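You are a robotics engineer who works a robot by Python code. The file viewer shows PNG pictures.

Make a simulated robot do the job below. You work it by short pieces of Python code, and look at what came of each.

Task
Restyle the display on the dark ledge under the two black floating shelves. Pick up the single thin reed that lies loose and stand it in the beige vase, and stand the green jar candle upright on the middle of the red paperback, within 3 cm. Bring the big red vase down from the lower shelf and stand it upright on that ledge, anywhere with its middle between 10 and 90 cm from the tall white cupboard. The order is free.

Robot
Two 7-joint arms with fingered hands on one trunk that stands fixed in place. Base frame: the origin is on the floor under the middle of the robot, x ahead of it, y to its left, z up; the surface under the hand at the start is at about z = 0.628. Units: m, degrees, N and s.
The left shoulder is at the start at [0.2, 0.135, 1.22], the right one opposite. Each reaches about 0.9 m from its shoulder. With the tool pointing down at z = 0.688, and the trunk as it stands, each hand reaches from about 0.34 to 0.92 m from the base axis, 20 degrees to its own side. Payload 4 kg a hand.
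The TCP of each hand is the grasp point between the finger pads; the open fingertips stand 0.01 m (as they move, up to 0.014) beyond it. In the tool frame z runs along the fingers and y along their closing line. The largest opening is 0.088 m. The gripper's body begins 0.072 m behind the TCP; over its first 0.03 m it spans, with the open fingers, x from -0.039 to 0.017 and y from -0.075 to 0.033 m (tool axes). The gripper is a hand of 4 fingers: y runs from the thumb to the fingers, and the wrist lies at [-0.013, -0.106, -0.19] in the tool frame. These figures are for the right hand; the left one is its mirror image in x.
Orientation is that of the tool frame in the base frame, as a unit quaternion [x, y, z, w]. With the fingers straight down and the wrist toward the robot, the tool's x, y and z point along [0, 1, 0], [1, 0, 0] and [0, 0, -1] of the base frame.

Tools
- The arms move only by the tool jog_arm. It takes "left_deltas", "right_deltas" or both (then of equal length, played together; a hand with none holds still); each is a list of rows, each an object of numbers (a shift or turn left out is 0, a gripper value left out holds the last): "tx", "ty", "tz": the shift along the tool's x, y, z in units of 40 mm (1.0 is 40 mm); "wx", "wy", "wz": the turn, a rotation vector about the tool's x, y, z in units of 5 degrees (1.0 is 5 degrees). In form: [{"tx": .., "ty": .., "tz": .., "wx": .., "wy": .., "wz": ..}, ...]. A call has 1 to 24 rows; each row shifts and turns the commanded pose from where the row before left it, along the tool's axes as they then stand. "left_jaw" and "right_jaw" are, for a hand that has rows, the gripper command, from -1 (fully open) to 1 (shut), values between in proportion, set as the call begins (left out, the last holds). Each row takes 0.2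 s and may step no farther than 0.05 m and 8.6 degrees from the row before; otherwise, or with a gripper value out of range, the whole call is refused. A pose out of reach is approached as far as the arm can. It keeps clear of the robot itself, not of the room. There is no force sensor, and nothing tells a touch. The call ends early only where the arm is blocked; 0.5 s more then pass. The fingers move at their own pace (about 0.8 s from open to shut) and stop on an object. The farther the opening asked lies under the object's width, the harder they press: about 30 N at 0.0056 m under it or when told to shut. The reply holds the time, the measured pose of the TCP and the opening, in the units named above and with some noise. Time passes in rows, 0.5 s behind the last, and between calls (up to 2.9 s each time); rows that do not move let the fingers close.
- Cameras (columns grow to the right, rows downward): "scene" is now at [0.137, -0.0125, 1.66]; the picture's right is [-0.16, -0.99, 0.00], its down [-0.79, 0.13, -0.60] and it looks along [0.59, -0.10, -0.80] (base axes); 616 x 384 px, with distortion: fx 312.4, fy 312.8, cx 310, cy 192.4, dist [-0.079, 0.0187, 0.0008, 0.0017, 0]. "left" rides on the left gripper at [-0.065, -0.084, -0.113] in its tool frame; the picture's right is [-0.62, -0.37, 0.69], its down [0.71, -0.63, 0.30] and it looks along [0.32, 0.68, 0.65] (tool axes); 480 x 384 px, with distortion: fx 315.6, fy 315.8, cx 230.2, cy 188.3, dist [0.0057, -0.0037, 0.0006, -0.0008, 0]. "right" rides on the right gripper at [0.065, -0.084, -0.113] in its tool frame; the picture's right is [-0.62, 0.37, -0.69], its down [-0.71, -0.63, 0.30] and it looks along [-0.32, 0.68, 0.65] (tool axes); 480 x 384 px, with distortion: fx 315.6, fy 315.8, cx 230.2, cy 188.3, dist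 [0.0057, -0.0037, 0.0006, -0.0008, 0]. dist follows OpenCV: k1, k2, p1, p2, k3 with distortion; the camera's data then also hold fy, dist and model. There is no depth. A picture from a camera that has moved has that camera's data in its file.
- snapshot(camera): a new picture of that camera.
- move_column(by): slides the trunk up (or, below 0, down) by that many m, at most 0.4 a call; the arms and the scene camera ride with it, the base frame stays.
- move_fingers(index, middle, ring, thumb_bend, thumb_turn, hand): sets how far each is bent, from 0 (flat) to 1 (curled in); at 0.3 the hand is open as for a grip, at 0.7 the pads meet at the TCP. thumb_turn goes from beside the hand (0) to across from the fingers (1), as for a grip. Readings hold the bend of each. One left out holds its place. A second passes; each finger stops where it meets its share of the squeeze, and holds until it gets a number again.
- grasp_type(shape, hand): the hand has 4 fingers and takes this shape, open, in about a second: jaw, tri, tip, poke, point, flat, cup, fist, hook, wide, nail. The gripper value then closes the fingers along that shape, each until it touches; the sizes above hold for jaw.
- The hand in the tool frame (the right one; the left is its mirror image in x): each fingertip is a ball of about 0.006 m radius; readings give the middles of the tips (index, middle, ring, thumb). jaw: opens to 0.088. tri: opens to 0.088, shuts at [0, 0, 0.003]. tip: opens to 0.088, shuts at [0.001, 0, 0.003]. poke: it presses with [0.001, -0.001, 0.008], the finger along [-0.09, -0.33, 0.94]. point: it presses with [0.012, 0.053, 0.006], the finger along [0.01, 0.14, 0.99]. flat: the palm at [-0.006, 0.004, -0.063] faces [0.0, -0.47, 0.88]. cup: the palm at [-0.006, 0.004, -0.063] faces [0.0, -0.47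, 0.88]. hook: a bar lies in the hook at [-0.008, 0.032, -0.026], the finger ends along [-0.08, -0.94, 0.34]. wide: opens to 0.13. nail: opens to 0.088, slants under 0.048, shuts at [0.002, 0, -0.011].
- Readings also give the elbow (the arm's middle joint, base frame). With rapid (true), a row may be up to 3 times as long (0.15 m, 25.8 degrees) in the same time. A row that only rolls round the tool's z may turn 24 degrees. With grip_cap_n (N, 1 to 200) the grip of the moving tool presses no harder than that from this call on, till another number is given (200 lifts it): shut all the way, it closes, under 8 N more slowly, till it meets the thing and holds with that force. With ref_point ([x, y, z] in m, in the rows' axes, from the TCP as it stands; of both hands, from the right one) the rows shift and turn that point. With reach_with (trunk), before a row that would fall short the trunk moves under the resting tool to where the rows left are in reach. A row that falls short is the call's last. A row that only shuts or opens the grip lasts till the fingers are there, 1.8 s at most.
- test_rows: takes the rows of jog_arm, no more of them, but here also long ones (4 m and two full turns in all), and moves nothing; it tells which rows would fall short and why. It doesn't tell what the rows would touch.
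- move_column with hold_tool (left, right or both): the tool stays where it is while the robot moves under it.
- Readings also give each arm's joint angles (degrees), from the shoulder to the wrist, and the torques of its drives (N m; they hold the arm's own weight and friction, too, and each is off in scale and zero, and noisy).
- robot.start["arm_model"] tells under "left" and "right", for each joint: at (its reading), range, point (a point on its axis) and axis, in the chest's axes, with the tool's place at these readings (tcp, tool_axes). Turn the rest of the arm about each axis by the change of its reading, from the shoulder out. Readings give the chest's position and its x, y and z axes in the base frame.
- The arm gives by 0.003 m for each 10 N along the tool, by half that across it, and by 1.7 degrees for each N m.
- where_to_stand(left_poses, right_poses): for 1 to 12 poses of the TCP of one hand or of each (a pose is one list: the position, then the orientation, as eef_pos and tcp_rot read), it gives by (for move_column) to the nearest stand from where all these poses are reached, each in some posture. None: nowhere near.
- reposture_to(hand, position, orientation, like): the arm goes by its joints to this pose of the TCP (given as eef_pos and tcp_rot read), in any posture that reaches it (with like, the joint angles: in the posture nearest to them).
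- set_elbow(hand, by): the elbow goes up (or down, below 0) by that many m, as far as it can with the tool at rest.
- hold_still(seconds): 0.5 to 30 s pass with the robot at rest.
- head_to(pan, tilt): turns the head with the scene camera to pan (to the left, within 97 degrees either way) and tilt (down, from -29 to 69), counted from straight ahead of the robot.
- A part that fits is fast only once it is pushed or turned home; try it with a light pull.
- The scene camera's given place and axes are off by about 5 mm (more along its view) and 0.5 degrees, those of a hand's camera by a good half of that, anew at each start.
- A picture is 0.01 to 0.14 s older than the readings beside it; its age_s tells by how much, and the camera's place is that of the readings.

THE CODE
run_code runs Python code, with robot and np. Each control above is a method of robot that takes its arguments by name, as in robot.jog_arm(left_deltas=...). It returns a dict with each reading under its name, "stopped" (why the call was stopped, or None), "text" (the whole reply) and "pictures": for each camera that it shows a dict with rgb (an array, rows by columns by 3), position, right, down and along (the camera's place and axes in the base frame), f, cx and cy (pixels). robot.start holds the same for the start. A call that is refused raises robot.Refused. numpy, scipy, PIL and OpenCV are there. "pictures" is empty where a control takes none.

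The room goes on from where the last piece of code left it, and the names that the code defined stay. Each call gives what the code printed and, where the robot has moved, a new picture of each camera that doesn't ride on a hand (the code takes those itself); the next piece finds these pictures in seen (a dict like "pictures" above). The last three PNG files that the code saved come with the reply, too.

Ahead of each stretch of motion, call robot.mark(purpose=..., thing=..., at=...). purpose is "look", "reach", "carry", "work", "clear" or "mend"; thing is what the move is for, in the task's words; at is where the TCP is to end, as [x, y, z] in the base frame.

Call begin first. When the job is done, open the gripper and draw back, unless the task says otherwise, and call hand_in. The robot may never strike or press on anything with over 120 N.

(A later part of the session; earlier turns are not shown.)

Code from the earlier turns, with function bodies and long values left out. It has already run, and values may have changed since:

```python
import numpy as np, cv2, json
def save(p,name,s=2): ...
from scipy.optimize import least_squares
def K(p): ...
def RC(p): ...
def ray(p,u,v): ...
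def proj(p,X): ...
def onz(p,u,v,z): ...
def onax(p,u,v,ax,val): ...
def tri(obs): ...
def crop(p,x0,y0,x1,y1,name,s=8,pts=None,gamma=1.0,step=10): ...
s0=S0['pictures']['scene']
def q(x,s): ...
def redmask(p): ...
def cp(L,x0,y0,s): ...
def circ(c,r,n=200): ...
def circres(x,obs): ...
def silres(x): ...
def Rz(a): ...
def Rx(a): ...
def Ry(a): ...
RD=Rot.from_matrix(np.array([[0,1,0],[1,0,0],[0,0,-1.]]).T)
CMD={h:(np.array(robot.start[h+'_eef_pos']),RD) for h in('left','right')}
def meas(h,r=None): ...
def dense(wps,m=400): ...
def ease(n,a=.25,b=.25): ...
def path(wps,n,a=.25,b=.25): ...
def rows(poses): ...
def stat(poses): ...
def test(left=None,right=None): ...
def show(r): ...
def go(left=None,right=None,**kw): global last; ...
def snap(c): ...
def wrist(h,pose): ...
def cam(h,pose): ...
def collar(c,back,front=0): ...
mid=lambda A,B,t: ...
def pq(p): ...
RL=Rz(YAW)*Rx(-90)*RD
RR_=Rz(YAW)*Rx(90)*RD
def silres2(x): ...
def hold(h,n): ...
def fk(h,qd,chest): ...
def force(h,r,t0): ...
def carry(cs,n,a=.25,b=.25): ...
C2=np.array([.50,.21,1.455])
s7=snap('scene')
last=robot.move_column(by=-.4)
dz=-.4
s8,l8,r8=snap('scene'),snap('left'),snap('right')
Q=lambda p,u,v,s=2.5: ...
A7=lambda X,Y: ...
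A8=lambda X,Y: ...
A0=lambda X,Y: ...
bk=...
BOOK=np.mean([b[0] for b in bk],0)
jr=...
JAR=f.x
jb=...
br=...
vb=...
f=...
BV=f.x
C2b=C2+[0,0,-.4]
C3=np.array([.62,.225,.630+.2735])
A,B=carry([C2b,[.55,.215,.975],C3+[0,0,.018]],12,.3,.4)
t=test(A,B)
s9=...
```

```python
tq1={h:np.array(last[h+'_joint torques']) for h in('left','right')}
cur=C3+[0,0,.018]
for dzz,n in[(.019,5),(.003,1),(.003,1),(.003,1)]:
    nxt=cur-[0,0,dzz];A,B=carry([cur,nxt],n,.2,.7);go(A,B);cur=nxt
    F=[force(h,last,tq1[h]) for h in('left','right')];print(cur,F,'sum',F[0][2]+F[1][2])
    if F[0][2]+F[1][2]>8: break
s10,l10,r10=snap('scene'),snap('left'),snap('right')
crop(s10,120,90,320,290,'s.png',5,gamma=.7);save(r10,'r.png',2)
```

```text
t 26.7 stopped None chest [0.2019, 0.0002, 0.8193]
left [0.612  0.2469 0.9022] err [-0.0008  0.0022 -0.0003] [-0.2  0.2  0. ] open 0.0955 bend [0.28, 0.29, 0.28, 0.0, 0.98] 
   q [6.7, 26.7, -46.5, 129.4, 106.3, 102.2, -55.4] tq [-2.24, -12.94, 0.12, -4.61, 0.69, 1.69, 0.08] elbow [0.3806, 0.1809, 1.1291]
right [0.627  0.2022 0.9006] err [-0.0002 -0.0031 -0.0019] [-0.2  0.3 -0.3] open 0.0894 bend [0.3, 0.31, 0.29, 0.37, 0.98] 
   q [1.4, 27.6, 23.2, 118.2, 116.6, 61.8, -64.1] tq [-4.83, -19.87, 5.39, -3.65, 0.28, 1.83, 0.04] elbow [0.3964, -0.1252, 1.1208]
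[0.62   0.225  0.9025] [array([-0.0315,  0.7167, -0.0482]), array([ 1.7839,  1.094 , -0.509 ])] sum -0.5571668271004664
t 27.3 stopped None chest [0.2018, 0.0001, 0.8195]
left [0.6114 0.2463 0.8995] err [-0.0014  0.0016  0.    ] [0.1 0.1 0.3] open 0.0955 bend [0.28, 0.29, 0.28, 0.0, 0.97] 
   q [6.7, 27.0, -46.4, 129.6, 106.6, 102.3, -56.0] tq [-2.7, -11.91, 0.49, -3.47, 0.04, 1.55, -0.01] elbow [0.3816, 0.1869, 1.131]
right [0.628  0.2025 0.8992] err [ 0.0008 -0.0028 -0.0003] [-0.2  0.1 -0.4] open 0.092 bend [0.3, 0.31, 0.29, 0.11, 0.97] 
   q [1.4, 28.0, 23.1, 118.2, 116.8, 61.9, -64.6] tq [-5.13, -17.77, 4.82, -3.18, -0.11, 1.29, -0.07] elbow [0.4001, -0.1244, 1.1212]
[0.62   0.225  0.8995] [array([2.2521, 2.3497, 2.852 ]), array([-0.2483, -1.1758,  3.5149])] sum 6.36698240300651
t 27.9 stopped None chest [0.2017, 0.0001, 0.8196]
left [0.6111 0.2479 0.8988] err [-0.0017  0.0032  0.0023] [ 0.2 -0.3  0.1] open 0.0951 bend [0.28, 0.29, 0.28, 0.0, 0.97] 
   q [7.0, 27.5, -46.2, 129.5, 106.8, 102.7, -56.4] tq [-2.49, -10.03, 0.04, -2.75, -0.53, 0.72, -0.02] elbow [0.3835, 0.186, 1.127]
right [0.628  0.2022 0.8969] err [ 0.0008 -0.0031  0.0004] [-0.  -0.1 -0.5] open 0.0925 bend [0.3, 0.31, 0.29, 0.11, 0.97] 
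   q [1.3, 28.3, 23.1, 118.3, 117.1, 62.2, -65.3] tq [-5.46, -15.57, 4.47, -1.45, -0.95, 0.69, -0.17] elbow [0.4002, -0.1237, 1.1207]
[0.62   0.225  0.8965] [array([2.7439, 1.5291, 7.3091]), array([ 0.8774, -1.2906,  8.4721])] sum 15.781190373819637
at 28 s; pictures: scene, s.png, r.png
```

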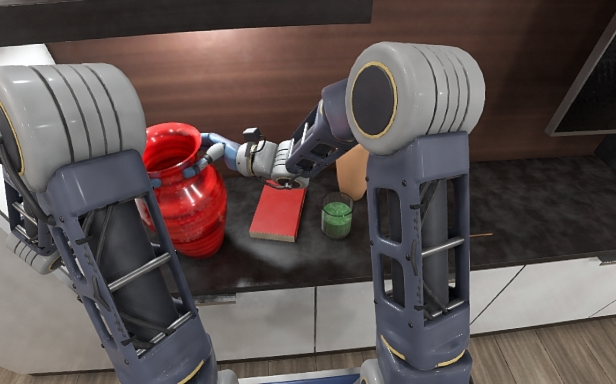

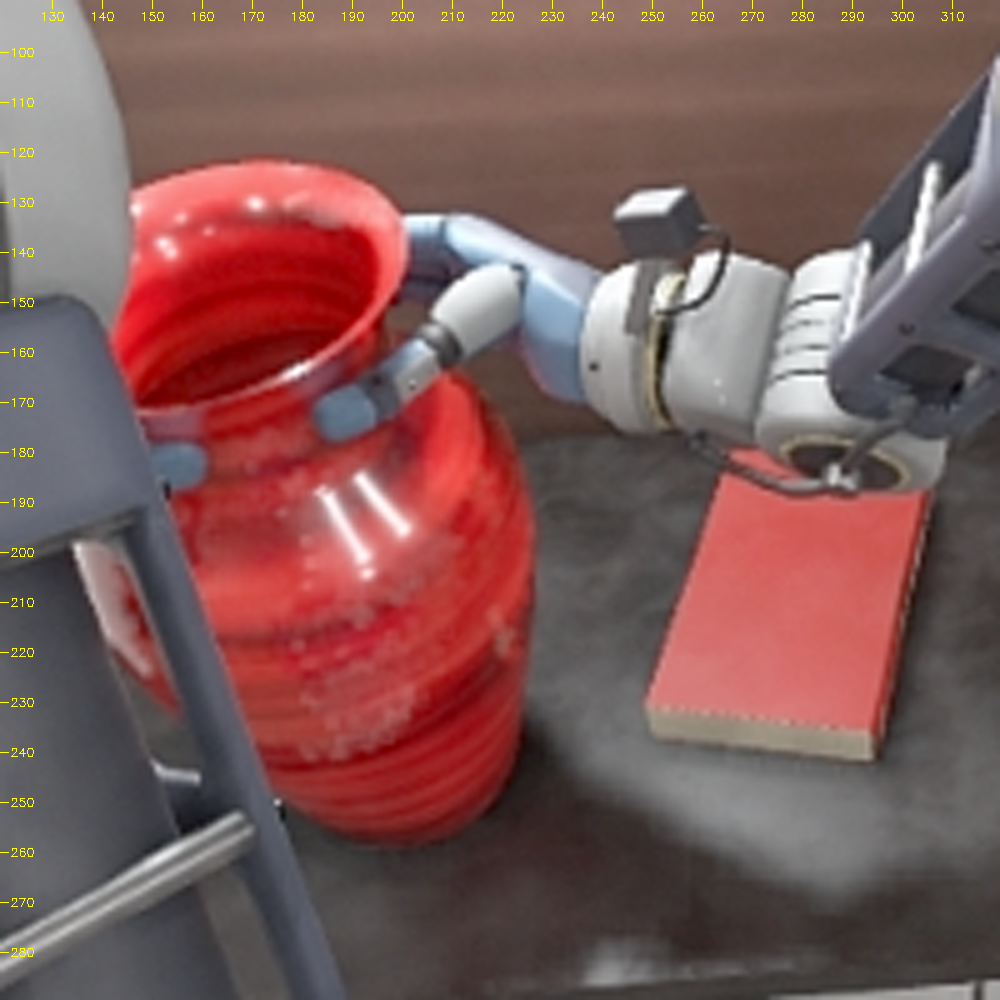

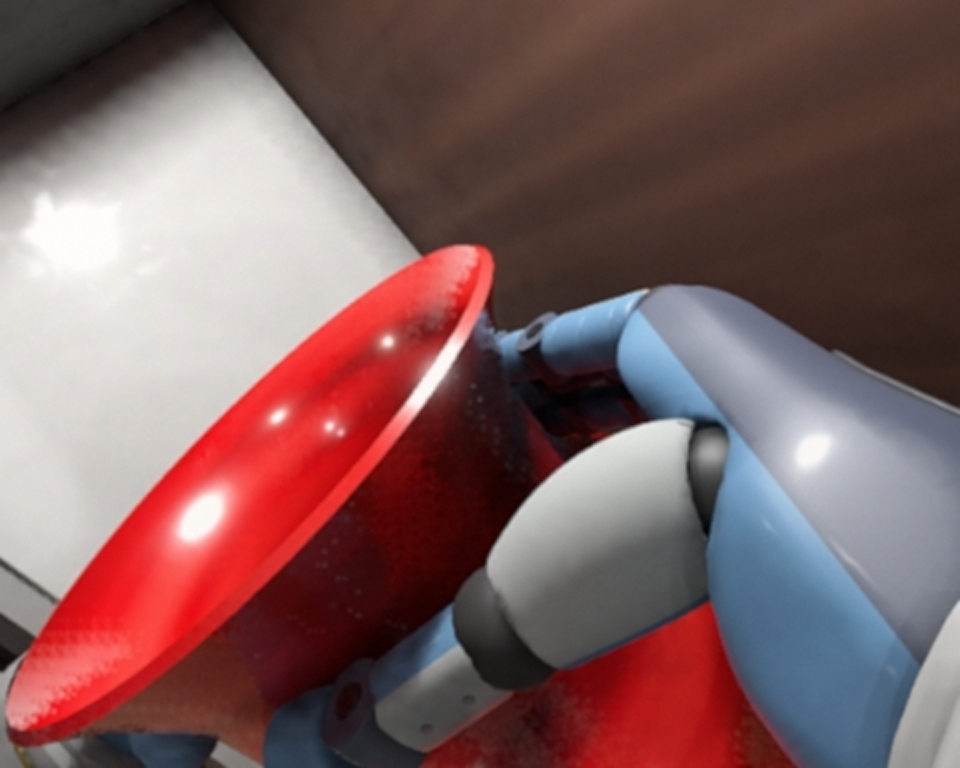

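```python
VC=cur.copy()
RC_=Rz(32)*RD
JC=np.array([.6325,-.1155]);
def jarpose(xy,z): return (np.array([xy[0],xy[1],z])+RC_.apply([.0045,0,0]),RC_)
l1,r1=collar(VC+[0,0,.003],.062,.008)
L=[CMD['left']]*2+path([CMD['left'],l1,(np.array([.53,.288,.915]),RL),(np.array([.44,.28,.94]),RL)],11,.3,.3)+[(np.array([.44,.28,.94]),RL)]*8
Rr=[CMD['right']]*2+path([CMD['right'],r1,(np.array([.632,.06,.875]),mid(RR_,RC_,.3)),(np.array([.625,-.06,.815]),mid(RR_,RC_,.75)),jarpose(JC,.765)],19,.25,.25)
t=test(L,Rr)
for a,b in zip(L,Rr):
    fl=a[0]+a[1].apply([.023,.071,-.012]);fr_=b[0]+b[1].apply([[-.023,.071,-.012],[0,-.071,-.012]])
    print(wrist('left',a),round(np.hypot(*(fl[:2]-VC[:2])),3),'|',b[0],wrist('right',b),np.hypot(*(fr_[:,:2]-VC[:2]).T).round(3),fr_[:,2].round(3),np.hypot(*(fr_[0,:2]-BV[:2])).round(3))
```

```text
L (np.float64(0.0247), np.float64(0.0))
R (np.float64(0.0306), np.float64(6.68))
every row is in reach
left fingertips at the last pose, as now bent (base frame): [[0.488, 0.295, 0.946], [0.489, 0.295, 0.931], [0.488, 0.298, 0.917], [0.384, 0.263, 0.942]]
right fingertips at the last pose, as now bent (base frame): [[0.668, -0.082, 0.764], [0.675, -0.094, 0.763], [0.684, -0.104, 0.767], [0.581, -0.141, 0.768]]
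[0.4482 0.387  0.8835] 0.078 | [0.6272 0.2053 0.8965] [ 0.5926 -0.0095  0.8835] [0.078 0.078] [0.874 0.896] 0.4
[0.4482 0.387  0.8835] 0.078 | [0.6272 0.2053 0.8965] [ 0.5926 -0.0095  0.8835] [0.078 0.078] [0.874 0.896] 0.4
[0.4482 0.387  0.8835] 0.078 | [0.6272 0.2053 0.8965] [ 0.5926 -0.0095  0.8835] [0.078 0.078] [0.874 0.896] 0.4
[0.4466 0.3922 0.8836] 0.081 | [0.6285 0.1982 0.8973] [ 0.5939 -0.0166  0.8843] [0.081 0.083] [0.874 0.897] 0.393
[0.442  0.4042 0.8841] 0.088 | [0.6315 0.1832 0.8986] [ 0.5968 -0.0316  0.8856] [0.087 0.093] [0.876 0.899] 0.378
[0.4305 0.4207 0.8859] 0.097 | [0.6337 0.1598 0.8995] [ 0.5991 -0.055   0.8866] [0.099 0.112] [0.876 0.899] 0.354
[0.4074 0.4271 0.8908] 0.096 | [0.6335 0.1294 0.8963] [ 0.6006 -0.0861  0.8954] [0.119 0.14 ] [0.875 0.897] 0.323
[0.3836 0.4296 0.8971] 0.098 | [0.6331 0.1063 0.8907] [ 0.6023 -0.1085  0.9104] [0.137 0.163] [0.872 0.892] 0.299
[0.3598 0.4303 0.9035] 0.104 | [0.6327 0.0881 0.8848] [ 0.603  -0.124   0.9252] [0.153 0.181] [0.868 0.886] 0.28
[0.3359 0.4297 0.9099] 0.113 | [0.6323 0.0702 0.8785] [ 0.6025 -0.137   0.9392] [0.169 0.199] [0.865 0.881] 0.261
[0.3122 0.428  0.9165] 0.126 | [0.6316 0.0489 0.8712] [ 0.6007 -0.1513  0.9517] [0.188 0.22 ] [0.86  0.875] 0.24
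[0.2927 0.4255 0.922 ] 0.137 | [0.6304 0.0274 0.863 ] [ 0.5974 -0.1638  0.9622] [0.207 0.242] [0.855 0.867] 0.219
[0.2805 0.4233 0.9255] 0.145 | [0.6289 0.0068 0.8539] [ 0.5926 -0.1736  0.9708] [0.225 0.262] [0.849 0.859] 0.199
[0.2754 0.4223 0.927 ] 0.148 | [ 0.6274 -0.0129  0.844 ] [ 0.5868 -0.1807  0.9771] [0.243 0.282] [0.842 0.85 ] 0.181
[0.2754 0.4223 0.927 ] 0.148 | [ 0.626  -0.0317  0.8334] [ 0.5802 -0.1853  0.9811] [0.259 0.301] [0.834 0.841] 0.164
[0.2754 0.4223 0.927 ] 0.148 | [ 0.6252 -0.0497  0.8221] [ 0.5733 -0.1878  0.9825] [0.275 0.318] [0.825 0.83 ] 0.149
[0.2754 0.4223 0.927 ] 0.148 | [ 0.6251 -0.0667  0.81  ] [ 0.5664 -0.1882  0.9812] [0.29  0.335] [0.816 0.819] 0.134
[0.2754 0.4223 0.927 ] 0.148 | [ 0.626  -0.0825  0.7965] [ 0.5599 -0.1867  0.9761] [0.304 0.35 ] [0.804 0.807] 0.121
[0.2754 0.4223 0.927 ] 0.148 | [ 0.6274 -0.0948  0.7841] [ 0.5546 -0.1842  0.9691] [0.315 0.362] [0.794 0.795] 0.111
[0.2754 0.4223 0.927 ] 0.148 | [ 0.6287 -0.1036  0.7745] [ 0.5508 -0.1817  0.9625] [0.322 0.37 ] [0.785 0.786] 0.104
[0.2754 0.4223 0.927 ] 0.148 | [ 0.6297 -0.1091  0.768 ] [ 0.5483 -0.1798  0.9575] [0.327 0.375] [0.78 0.78] 0.099
[0.2754 0.4223 0.927 ] 0.148 | [ 0.6301 -0.1117  0.765 ] [ 0.5471 -0.1789  0.955 ] [0.329 0.378] [0.777 0.777] 0.097
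at 28 s; pictures: scene
```

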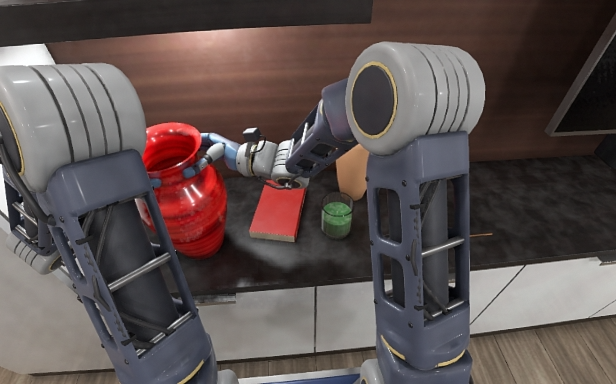

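```python
robot.mark(purpose='clear',thing='big red vase',at=[float(x) for x in r1[0]])
go([CMD['left']]*2+path([CMD['left'],l1],3,.4,.3),[CMD['right']]*2+path([CMD['right'],r1],3,.4,.3),left_jaw=-1,right_jaw=-1)
robot.mark(purpose='reach',thing='green jar candle',at=[float(x) for x in jarpose(JC,.697)[0]])
Lp=(np.array([.44,.28,.94]),RL)
L=path([CMD['left'],(np.array([.53,.288,.915]),RL),Lp],10,.3,.3)+[Lp]*6
Rr=path([CMD['right'],(np.array([.632,.06,.875]),mid(RR_,RC_,.3)),(np.array([.625,-.06,.815]),mid(RR_,RC_,.75)),jarpose(JC,.765)],16,.15,.25)
print(stat(Rr))
go(L,Rr,right_jaw=-.68)
s11,r11=snap('scene'),snap('right')
save(s11,'s.png',2.5)
pts=np.vstack([circ([*JC,.718],.038,60),circ([*JC,.63],.038,60)])
crop(r11,0,0,480,384,'r.png',3,proj(r11,pts),step=20,gamma=.8)
```

```text
t 30.9 stopped None chest [0.2019, 0.0001, 0.8199]
left [0.5914 0.2801 0.9004] err [ 0.0001 -0.0004  0.0009] [0.1 0.  0. ] open 0.1295 bend [0.13, 0.15, 0.12, 0.0, 1.0] 
   q [18.1, 26.7, -40.2, 126.9, 100.8, 103.2, -56.4] tq [-0.14, -11.39, -1.32, -3.79, 0.56, 0.6, -0.02] elbow [0.3716, 0.2147, 1.1307]
right [0.633  0.1647 0.9002] err [-0.0007  0.0007  0.0007] [ 0.   0.  -0.1] open 0.13 bend [0.13, 0.15, 0.12, 0.0, 1.0] 
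   q [5.4, 27.4, 21.3, 118.8, 111.6, 65.5, -62.0] tq [-0.57, -16.45, 1.99, -2.71, 0.37, 0.57, -0.11] elbow [0.4003, -0.1394, 1.1233]
(np.float64(0.0272), np.float64(6.76))
t 34.4 stopped None chest [0.2017, -0.0, 0.8197]
left [0.441  0.2794 0.9425] err [ 0.001  -0.0006  0.0025] [-0.   0.1  0. ] open 0.1295 bend [0.13, 0.15, 0.12, 0.0, 1.0] 
   q [32.7, 10.8, -46.1, 137.9, 76.2, 108.0, -59.1] tq [-0.3, -7.06, -0.43, -3.51, 0.43, 0.7, -0.06] elbow [0.265, 0.2083, 1.1694]
right [ 0.6295 -0.1129  0.7656] err [-0.0006 -0.0012  0.0006] [-0.2  0.3  0.1] open 0.1084 bend [0.23, 0.23, 0.21, 0.0, 1.0] 
   q [12.0, 11.0, 5.4, 126.5, 60.8, 24.3, -91.9] tq [-1.17, -11.97, 0.41, -3.24, 0.12, -0.01, 0.01] elbow [0.3006, -0.1508, 1.1663]
at 34 s; pictures: scene, s.png, r.png
```

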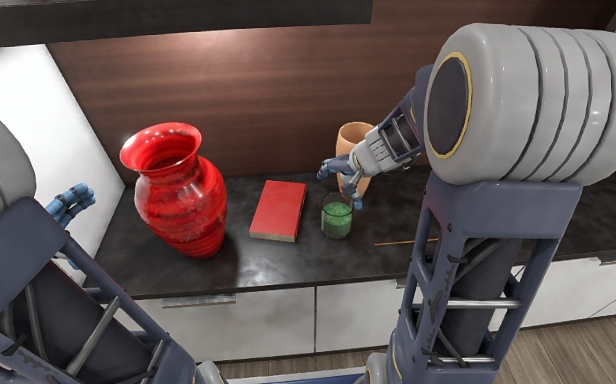

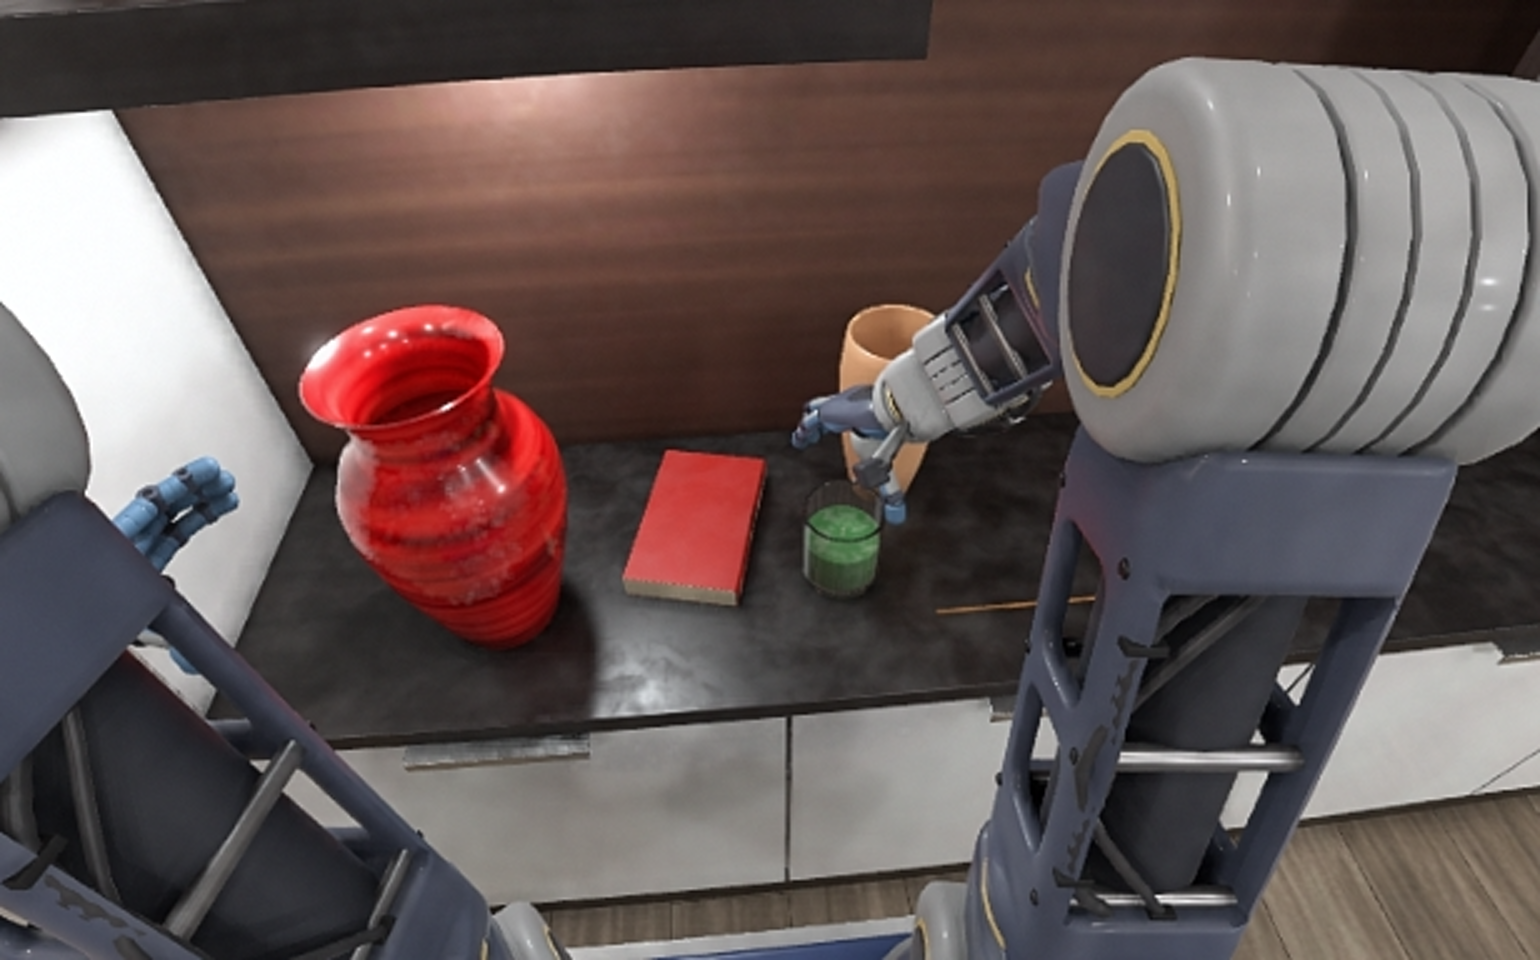

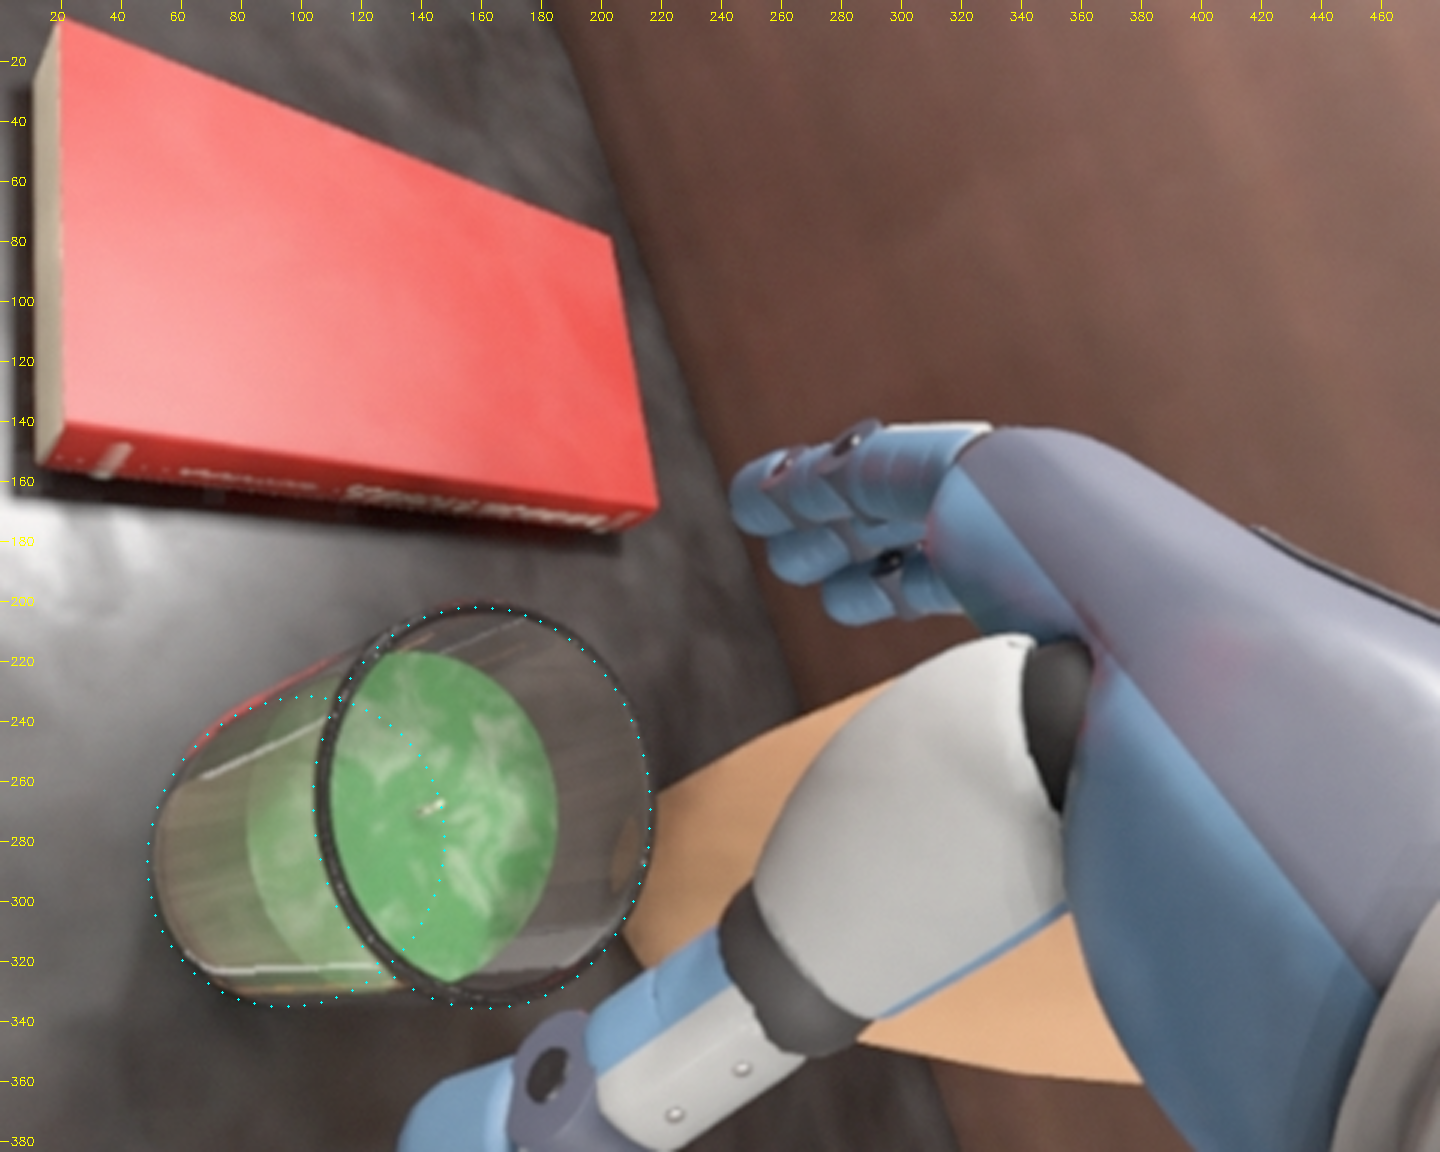

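```python
B11=lambda X,Y:(r11,*cp([(X,Y)],0,0,3)[0])
bk=[tri([A7(*a),A8(*b),B11(*c)]) for a,b,c in [((179,331),(209,161),(611,238)),((421,361),(527,190),(658,505)),((363,737),(440,615),(65,423)),((95,700),(74,567),(62,17))]]
for b in bk: print(b)
BOOK=np.mean([b[0] for b in bk],0);print(BOOK,tri([A7(358,764),A8(437,664),B11(36,462)]))
JC=np.array([.6328,-.1148])
go(right=path([CMD['right'],jarpose(JC,.696)],6,.3,.5))
go(right=hold('right',4),right_jaw=1,grip_cap_n=18)
print(last['right_fingertips'])
s12,r12=snap('scene'),snap('right')
crop(s12,240,120,435,260,'s.png',6,gamma=.8);crop(r12,0,0,480,384,'r.png',2,proj(r12,pts),step=20,gamma=.8)
```

```text
(array([0.8052, 0.0635, 0.6493]), [array([-0.2, -0.1]), array([0.4, 0.3]), array([ 0.4, -0.3])])
(array([ 0.7745, -0.0491,  0.6552]), [array([-0.4,  0.2]), array([0.2, 0.3]), array([1.5, 0.5])])
(array([ 0.5952, -0.0096,  0.6552]), [array([-0.6, -0.2]), array([ 0.5, -0.3]), array([-2.2,  1.5])])
(array([0.6226, 0.1024, 0.6525]), [array([-0.3, -0.4]), array([0.6, 0.4]), array([-0.9, -0.8])])
[0.6994 0.0268 0.6531] (array([ 0.5961, -0.0074,  0.6275]), [array([-0.4, -0.4]), array([ 0.4, -0. ]), array([-1.9,  0.9])])
t 36.0 stopped None chest [0.2017, -0.0, 0.8197]
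left [0.4408 0.2793 0.9426] err [ 0.0008 -0.0007  0.0026] [0.1 0.  0. ] open 0.1295 bend [0.13, 0.15, 0.12, 0.0, 1.0] 
   q [32.7, 10.8, -46.1, 137.9, 76.2, 108.1, -59.1] tq [-0.24, -7.09, -0.45, -3.41, 0.45, 0.67, -0.05] elbow [0.265, 0.2083, 1.1694]
right [ 0.6291 -0.1106  0.6971] err [-0.0013  0.0004  0.0011] [-0.2  0.3  0.1] open 0.1084 bend [0.23, 0.23, 0.21, 0.0, 1.0] 
   q [17.6, 20.2, 12.2, 130.3, 89.7, 18.0, -124.2] tq [-0.71, -14.12, 1.21, -2.65, 0.11, 0.25, -0.04] elbow [0.3545, -0.175, 1.1443]
t 38.7 stopped None chest [0.2017, -0.0, 0.8197]
left [0.4409 0.2794 0.9425] err [ 0.0009 -0.0006  0.0025] [0.1 0.  0. ] open 0.1295 bend [0.13, 0.15, 0.12, 0.0, 1.0] 
   q [32.7, 10.8, -46.1, 137.9, 76.2, 108.1, -59.1] tq [-0.15, -7.39, -0.47, -3.42, 0.45, 0.72, -0.05] elbow [0.265, 0.2083, 1.1694]
right [ 0.6294 -0.1106  0.6967] err [-0.001   0.0004  0.0007] [-0.1  0.2  0.1] open 0.072 bend [0.37, 0.36, 0.38, 0.37, 0.98] 
   q [17.6, 20.2, 12.2, 130.3, 89.6, 18.0, -124.0] tq [-0.06, -13.19, 0.58, -1.45, -0.06, -0.07, -0.12] elbow [0.3547, -0.1745, 1.1433]
[[0.0049, 0.0427, 0.0038], [-0.0097, 0.0431, 0.0041], [-0.0231, 0.0408, -0.0001], [-0.0006, -0.0433, 0.0021]]
at 39 s; pictures: scene, s.png, r.png
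```

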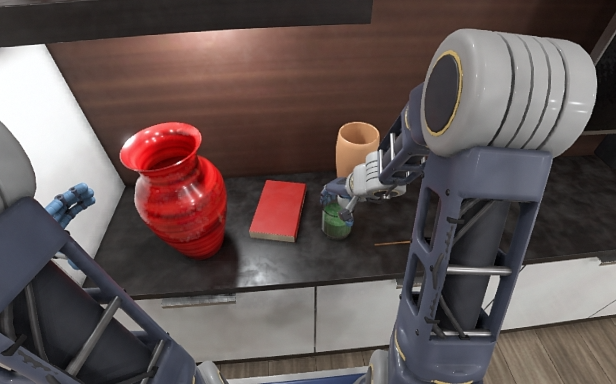

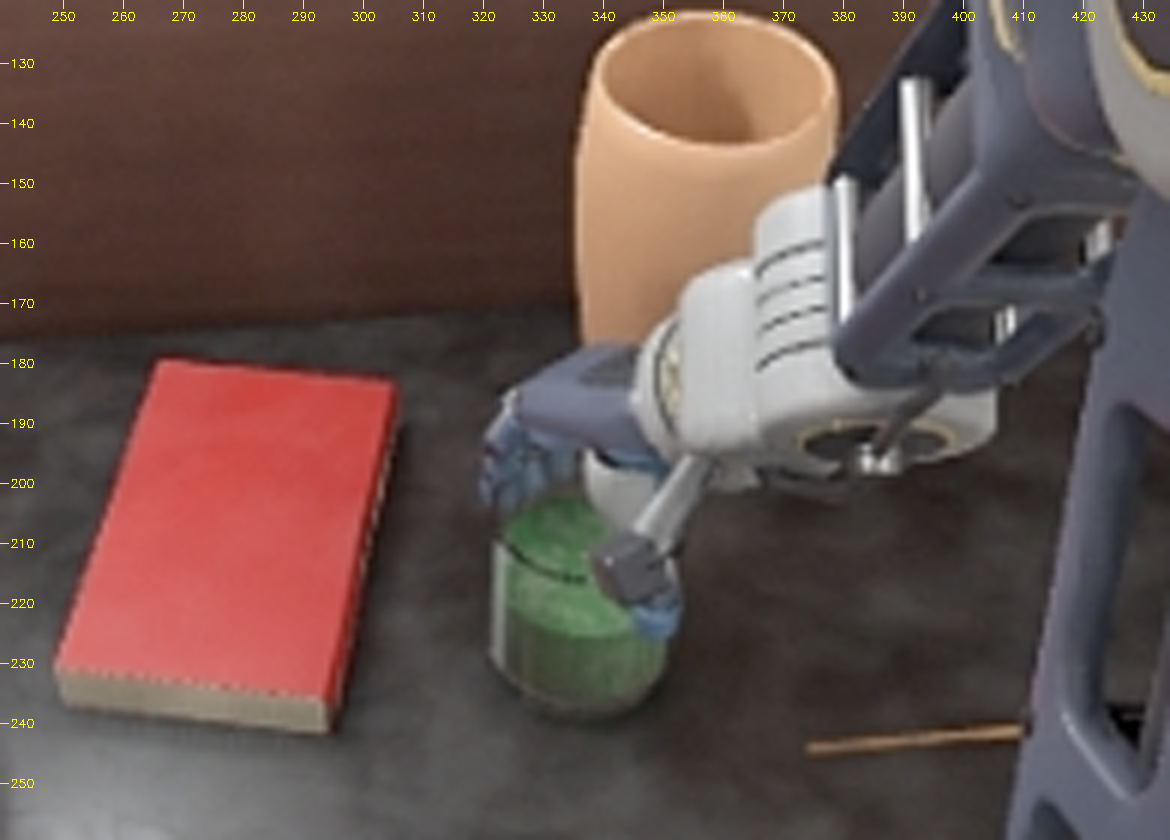

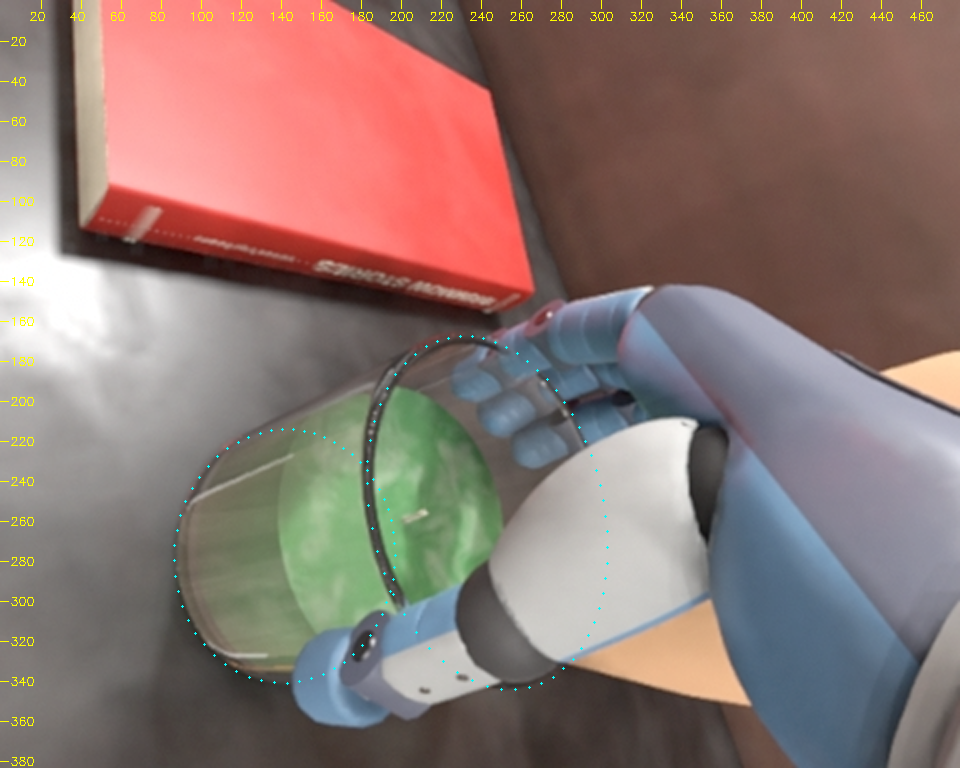

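```python
BC=np.array([.6985,.0266])
robot.mark(purpose='carry',thing='green jar candle',at=[float(x) for x in jarpose(BC,.722)[0]])
P=path([CMD['right'],jarpose(JC+[0,.002],.735),jarpose(JC*.6+BC*.4,.756),jarpose(BC-[.003,.008],.748),jarpose(BC,.731)],13,.3,.4)
t=test(right=P)
if 'every row is in reach' in t['text']:
    go(right=P)
    s13,r13=snap('scene'),snap('right')
    pts=np.vstack([circ([*BC,.718+.035],.038,60),circ([*BC,.63+.035],.038,60)]+[b[0] for b in bk])
    crop(s13,220,120,415,260,'s.png',6,proj(s13,pts),gamma=.8);crop(r13,0,0,480,384,'r.png',2,proj(r13,pts),step=20,gamma=.8)
```

```text
R (np.float64(0.0235), np.float64(0.0))
every row is in reach
right fingertips at the last pose, as now bent (base frame): [[0.729, 0.057, 0.729], [0.737, 0.044, 0.728], [0.742, 0.032, 0.732], [0.658, 0.007, 0.73]]
t 41.7 stopped None chest [0.2018, 0.0001, 0.8197]
left [0.4404 0.2782 0.9424] err [ 0.0004 -0.0018  0.0024] [0.1 0.  0. ] open 0.1295 bend [0.13, 0.15, 0.12, 0.0, 1.0] 
   q [32.6, 10.6, -46.1, 138.0, 76.1, 108.0, -59.0] tq [-0.32, -6.81, -0.4, -3.54, 0.43, 0.71, -0.06] elbow [0.262, 0.2049, 1.1685]
right [0.6944 0.0312 0.7323] err [-0.0017  0.0008  0.0013] [-0.2  0.3  0.1] open 0.0728 bend [0.37, 0.36, 0.38, 0.37, 0.98] 
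   q [-8.8, 24.1, 5.8, 113.6, 50.4, 11.1, -65.8] tq [-0.98, -19.4, 1.23, -4.09, 0.23, -0.33, 0.0] elbow [0.3763, -0.1038, 1.1331]
at 42 s; pictures: scene, s.png, r.png
```

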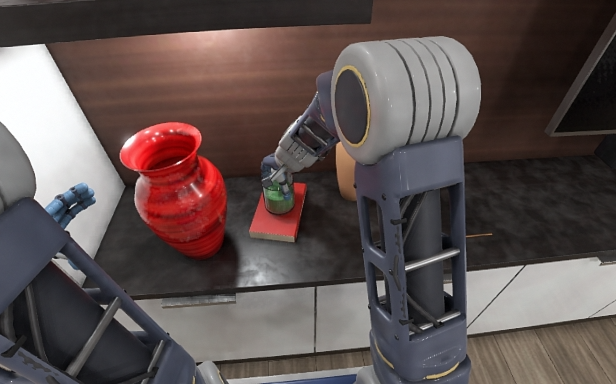

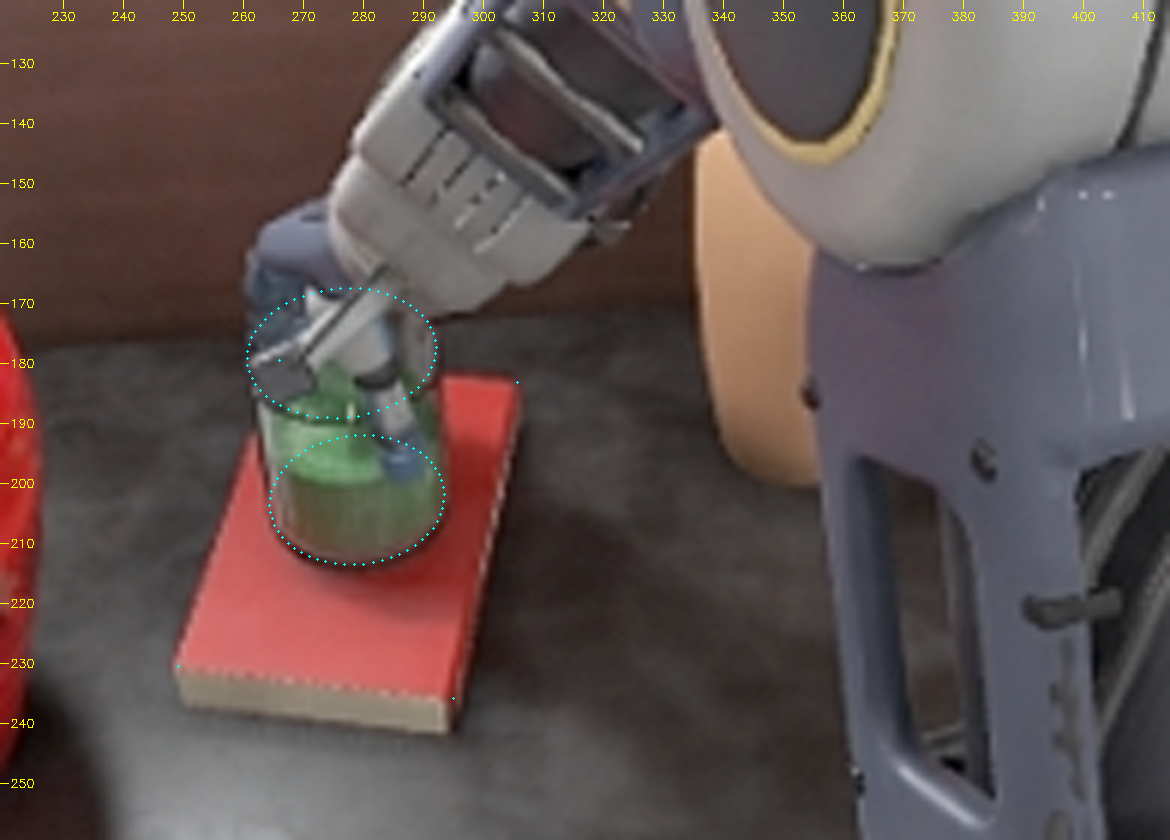

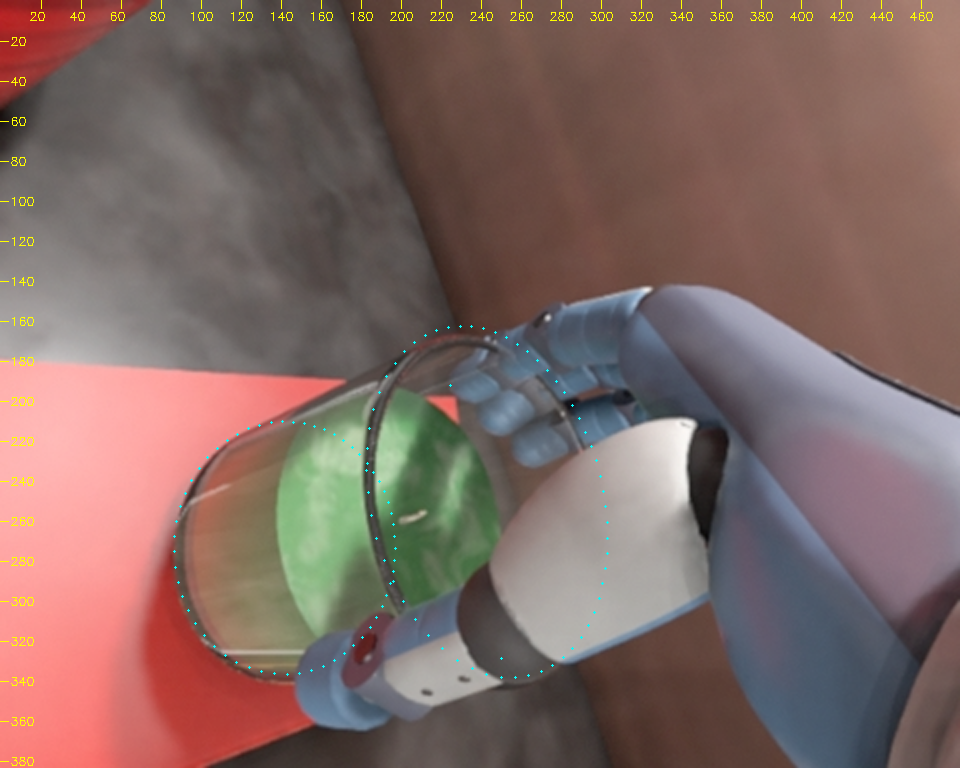

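```python
tq1=np.array(last['right_joint torques']);z=.731
for dzz,n in[(.0115,4),(.002,1),(.002,1)]:
    z-=dzz;go(right=path([CMD['right'],jarpose(BC,z)],n,.2,.7))
    F=force('right',last,tq1);print(z,F)
    if F[2]>2.5:break
r14=snap('right');crop(r14,0,0,480,384,'r.png',2,step=20,gamma=.8)
```

```text
t 42.7 stopped None chest [0.2016, 0.0001, 0.8199]
left [0.4403 0.2783 0.9423] err [ 0.0003 -0.0017  0.0023] [0.1 0.  0. ] open 0.1295 bend [0.13, 0.15, 0.12, 0.0, 1.0] 
   q [32.7, 10.7, -46.1, 138.0, 76.2, 108.0, -59.1] tq [-0.19, -6.81, -0.43, -3.49, 0.48, 0.69, -0.07] elbow [0.262, 0.2049, 1.1685]
right [0.6942 0.0304 0.725 ] err [-0.0019 -0.      0.0055] [-0.2 -0.   0. ] open 0.0728 bend [0.37, 0.36, 0.39, 0.38, 0.98] 
   q [-6.0, 25.1, 9.3, 114.2, 52.1, 9.0, -68.4] tq [-0.22, -15.06, 0.15, -2.93, -0.13, -0.36, -0.04] elbow [0.3836, -0.1087, 1.13]
0.7195 [-4.3834 -0.1116  9.2122]
at 43 s; pictures: scene, r.png
```

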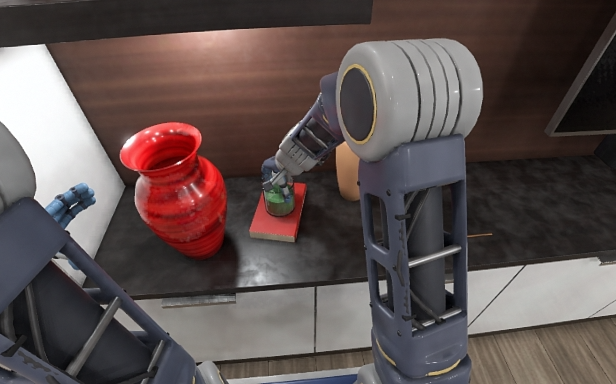

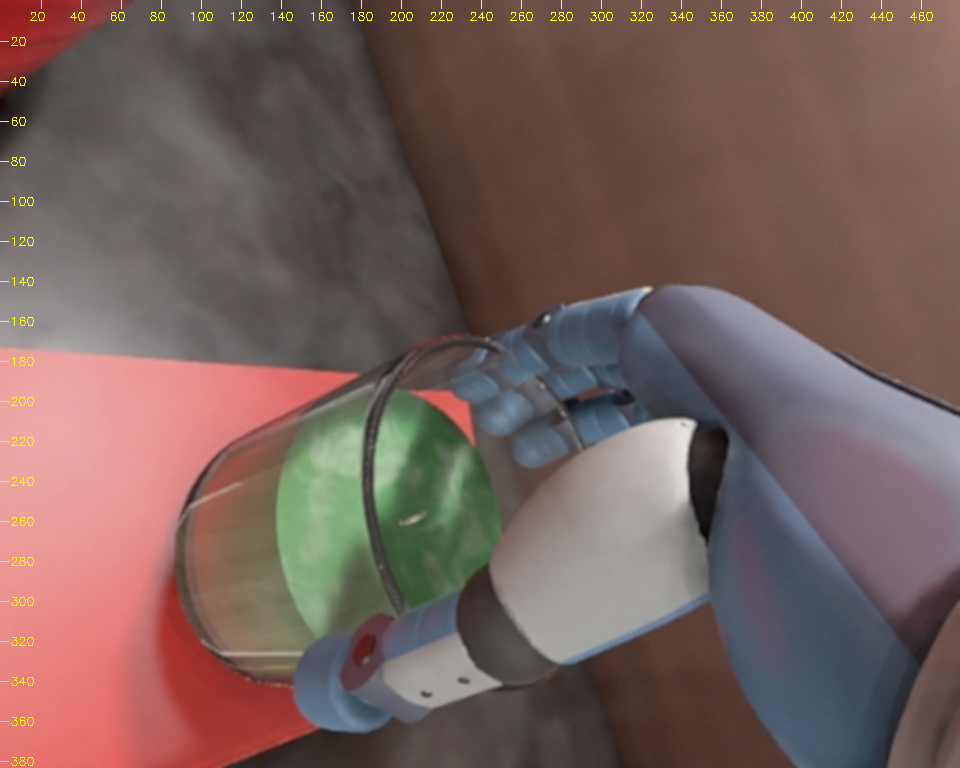

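```python
robot.mark(purpose='clear',thing='green jar candle',at=[float(x) for x in jarpose(BC,.785)[0]])
p1=jarpose(BC,.722)
go(right=path([CMD['right'],p1],2)+path([p1,jarpose(BC,.765),jarpose(BC-[.008,.012],.79)],5,.4,.4)[1:],right_jaw=-.65)
s15,r15=snap('scene'),snap('right')
crop(s15,220,120,415,260,'s.png',6,gamma=.8)
crop(s9,450,215,520,255,'a.png',12,gamma=.8)
RA=onz(s8,*cp([(1074,682)],240,160,8)[0],.632);RB=onz(s9,q(1230,2.5),q(586,2.5),.632);print(RA,RB,np.linalg.norm(RA-RB))
br.append((s12,cp([(594,80),(610,42),(655,17),(710,10),(770,22),(815,52),(833,90),(818,122),(780,143),(725,150),(665,140),(615,113)],240,120,6)))
f=least_squares(lambda x:np.r_[circres([x[0],x[1],x[2],x[3]],br),circres([x[0],x[1],.631,x[4]],vb)],[.75,-.18,.82,.045,.03],diff_step=1e-3);BV=f.x;print('beige',BV,np.round(f.fun,1))
```

```text
t 44.6 stopped None chest [0.2017, 0.0001, 0.8197]
left [0.4404 0.2783 0.9423] err [ 0.0004 -0.0017  0.0023] [-0.   0.1  0. ] open 0.1295 bend [0.13, 0.15, 0.12, 0.0, 1.0] 
   q [32.6, 10.7, -46.1, 138.0, 76.2, 108.0, -59.0] tq [-0.34, -7.3, -0.37, -3.41, 0.41, 0.69, -0.06] elbow [0.262, 0.2049, 1.1685]
right [0.6883 0.0191 0.7908] err [0.0002 0.0007 0.0008] [-0.2  0.1  0. ] open 0.108 bend [0.24, 0.24, 0.22, 0.0, 1.0] 
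   q [-16.2, 17.1, -4.9, 111.8, 40.6, 20.4, -54.6] tq [-0.62, -14.73, 0.55, -3.39, 0.13, -0.28, -0.02] elbow [0.3375, -0.0968, 1.1548]
[ 0.5692 -0.2013  0.632 ] [ 0.5726 -0.514   0.632 ] 0.31278102441025407
beige [ 0.7503 -0.1771  0.8364  0.0478  0.0327] [0.3 0.4 0.1 0.2 0.4 0.1 0.1 0.5 0.4 0.2 0.2 0.5 0.3 0.3 0.1 0.1 0.2 0.2 0.3 0.3 0.2 0.1 0.3 0.4 0.7 0.2 0.2 0.3 0.1 0.7 1.  0.8 0.5 0.3 0.1 0.3 0.6
 0.1 0.1 0.7 1.  0.8 0.1 0.3 0.  0.5]
at 45 s; pictures: scene, s.png, a.png
```

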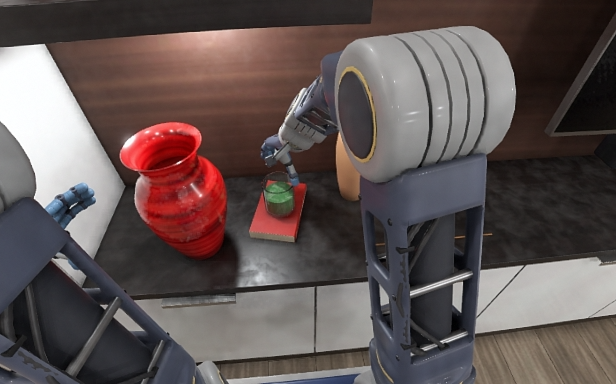

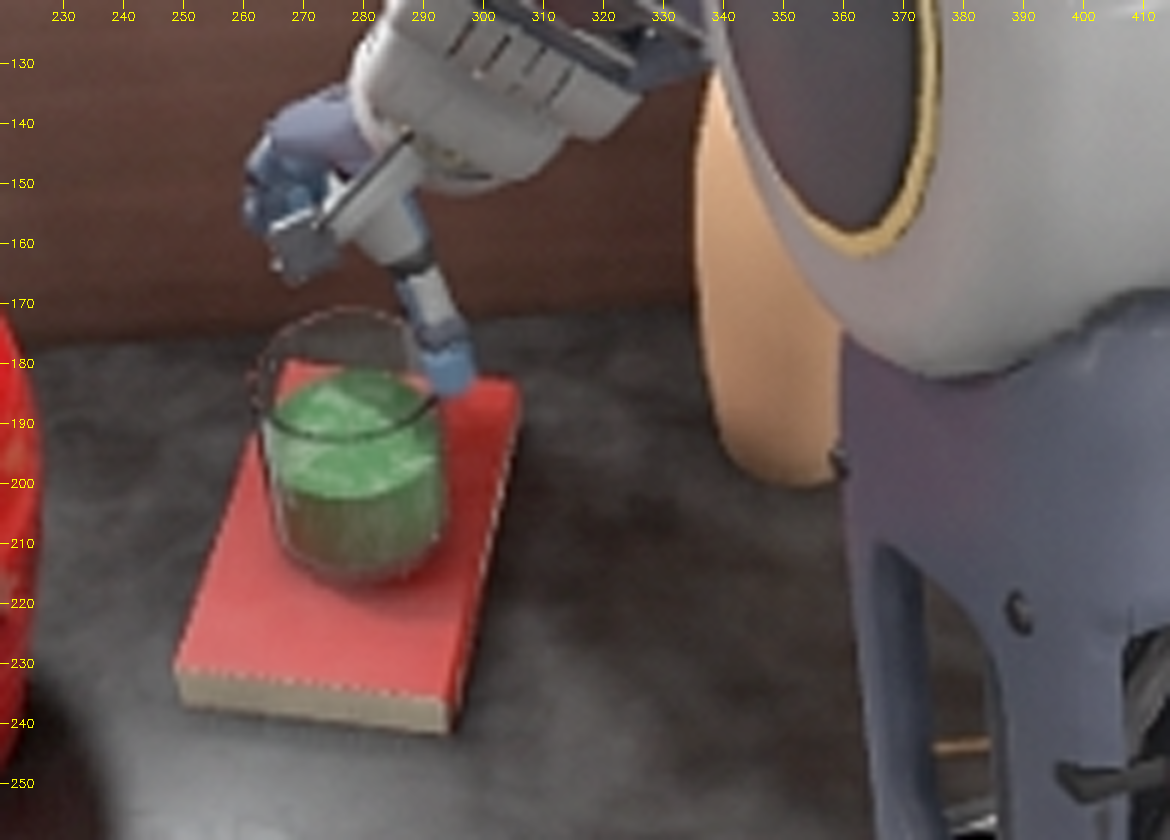

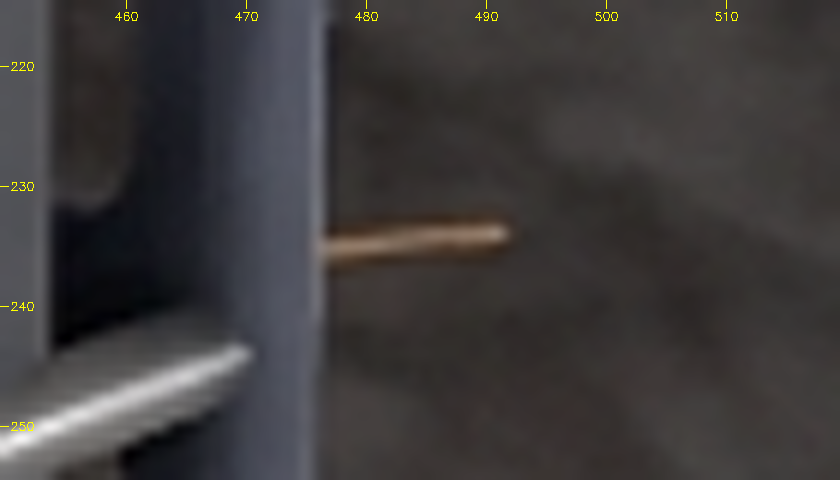

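```python
G=np.array([.570,-.274])
RG=Rz(.6)*RD
robot.mark(purpose='reach',thing='thin reed',at=[.57,-.274,.625])
last=robot.grasp_type(shape='nail',hand='right');print(last['right_fingertips'])
P=path([CMD['right'],(np.array([.60,-.10,.775]),mid(RC_,RG,.45)),(np.array([.571,-.25,.70]),mid(RC_,RG,.95)),(np.array([*G,.655]),RG)],14,.25,.35)
t=test(right=P)
if 'every row is in reach' in t['text']:
    go(right=P,right_jaw=1-2*.016/.088)
    print(last['right_fingertips'],last['text'][:300])
    s16,r16=snap('scene'),snap('right')
    pts=np.linspace(RA,RB,32)
    save(s16,'s.png',2.5);crop(r16,0,0,480,384,'r.png',3,proj(r16,pts),step=20,gamma=.8)
```

```text
[[0.0005, 0.0501, 0.0021], [-0.0079, -0.0025, -0.0364], [-0.0202, -0.006, -0.0416], [0.0004, -0.0496, 0.0007]]
R (np.float64(0.0362), np.float64(3.76))
every row is in reach
right fingertips at the last pose, as now bent (base frame): [[0.619, -0.274, 0.654], [0.566, -0.282, 0.693], [0.563, -0.295, 0.699], [0.519, -0.275, 0.655]]
t 48.7 stopped None chest [0.2017, -0.0001, 0.8197]
left [0.4404 0.2781 0.9424] err [ 0.0004 -0.0019  0.0024] [0.1 0.  0. ] open 0.1295 bend [0.13, 0.15, 0.12, 0.0, 1.0] 
   q [32.6, 10.6, -46.1, 138.0, 76.2, 108.0, -59.0] tq [-0.21, -7.45, -0.55, -3.4, 0.4, 0.75, -0.08] elbow [0.262, 0.2049, 1.1685]
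right [ 0.569  -0.2739  0.655 ] err [-0.001   0.0001  0.    ] [-0.3  0.2  0. ] open 0.0159 bend [0.72, 0.93, 0.95, 0.5, 1.0] 
   q [11.4, 23.8, -21.2, 140.0, 121.6, 30.0, -146.7] tq [-1.11, -14.31, -0.34, -1.86, 0.17, 0.38, -0.09] elbow [0.3718, -0.1856, 1.1364]
[[0.0024, 0.0149, -0.0101], [-0.0079, -0.0031, -0.0399], [-0.0215, -0.0064, -0.047], [0.0016, -0.0145, -0.0115]] time: 48.7
left_eef_pos: [0.4404, 0.2781, 0.9424]
left_tcp_rot: [0.406, 0.58, -0.405, 0.579]
left_opening: 0.1295
left_shape: wide
left_bend: [0.13, 0.15, 0.12, 0.0, 1.0]
left_fingertips: [[-0.005, 0.0698, -0.0117], [0.0084, 0.0711, -0.0113], [0.0229, 0.0709, -0.0151], [0.0006, -0.0712, -0.0134]]
le
at 49 s; pictures: scene, s.png, r.png
```

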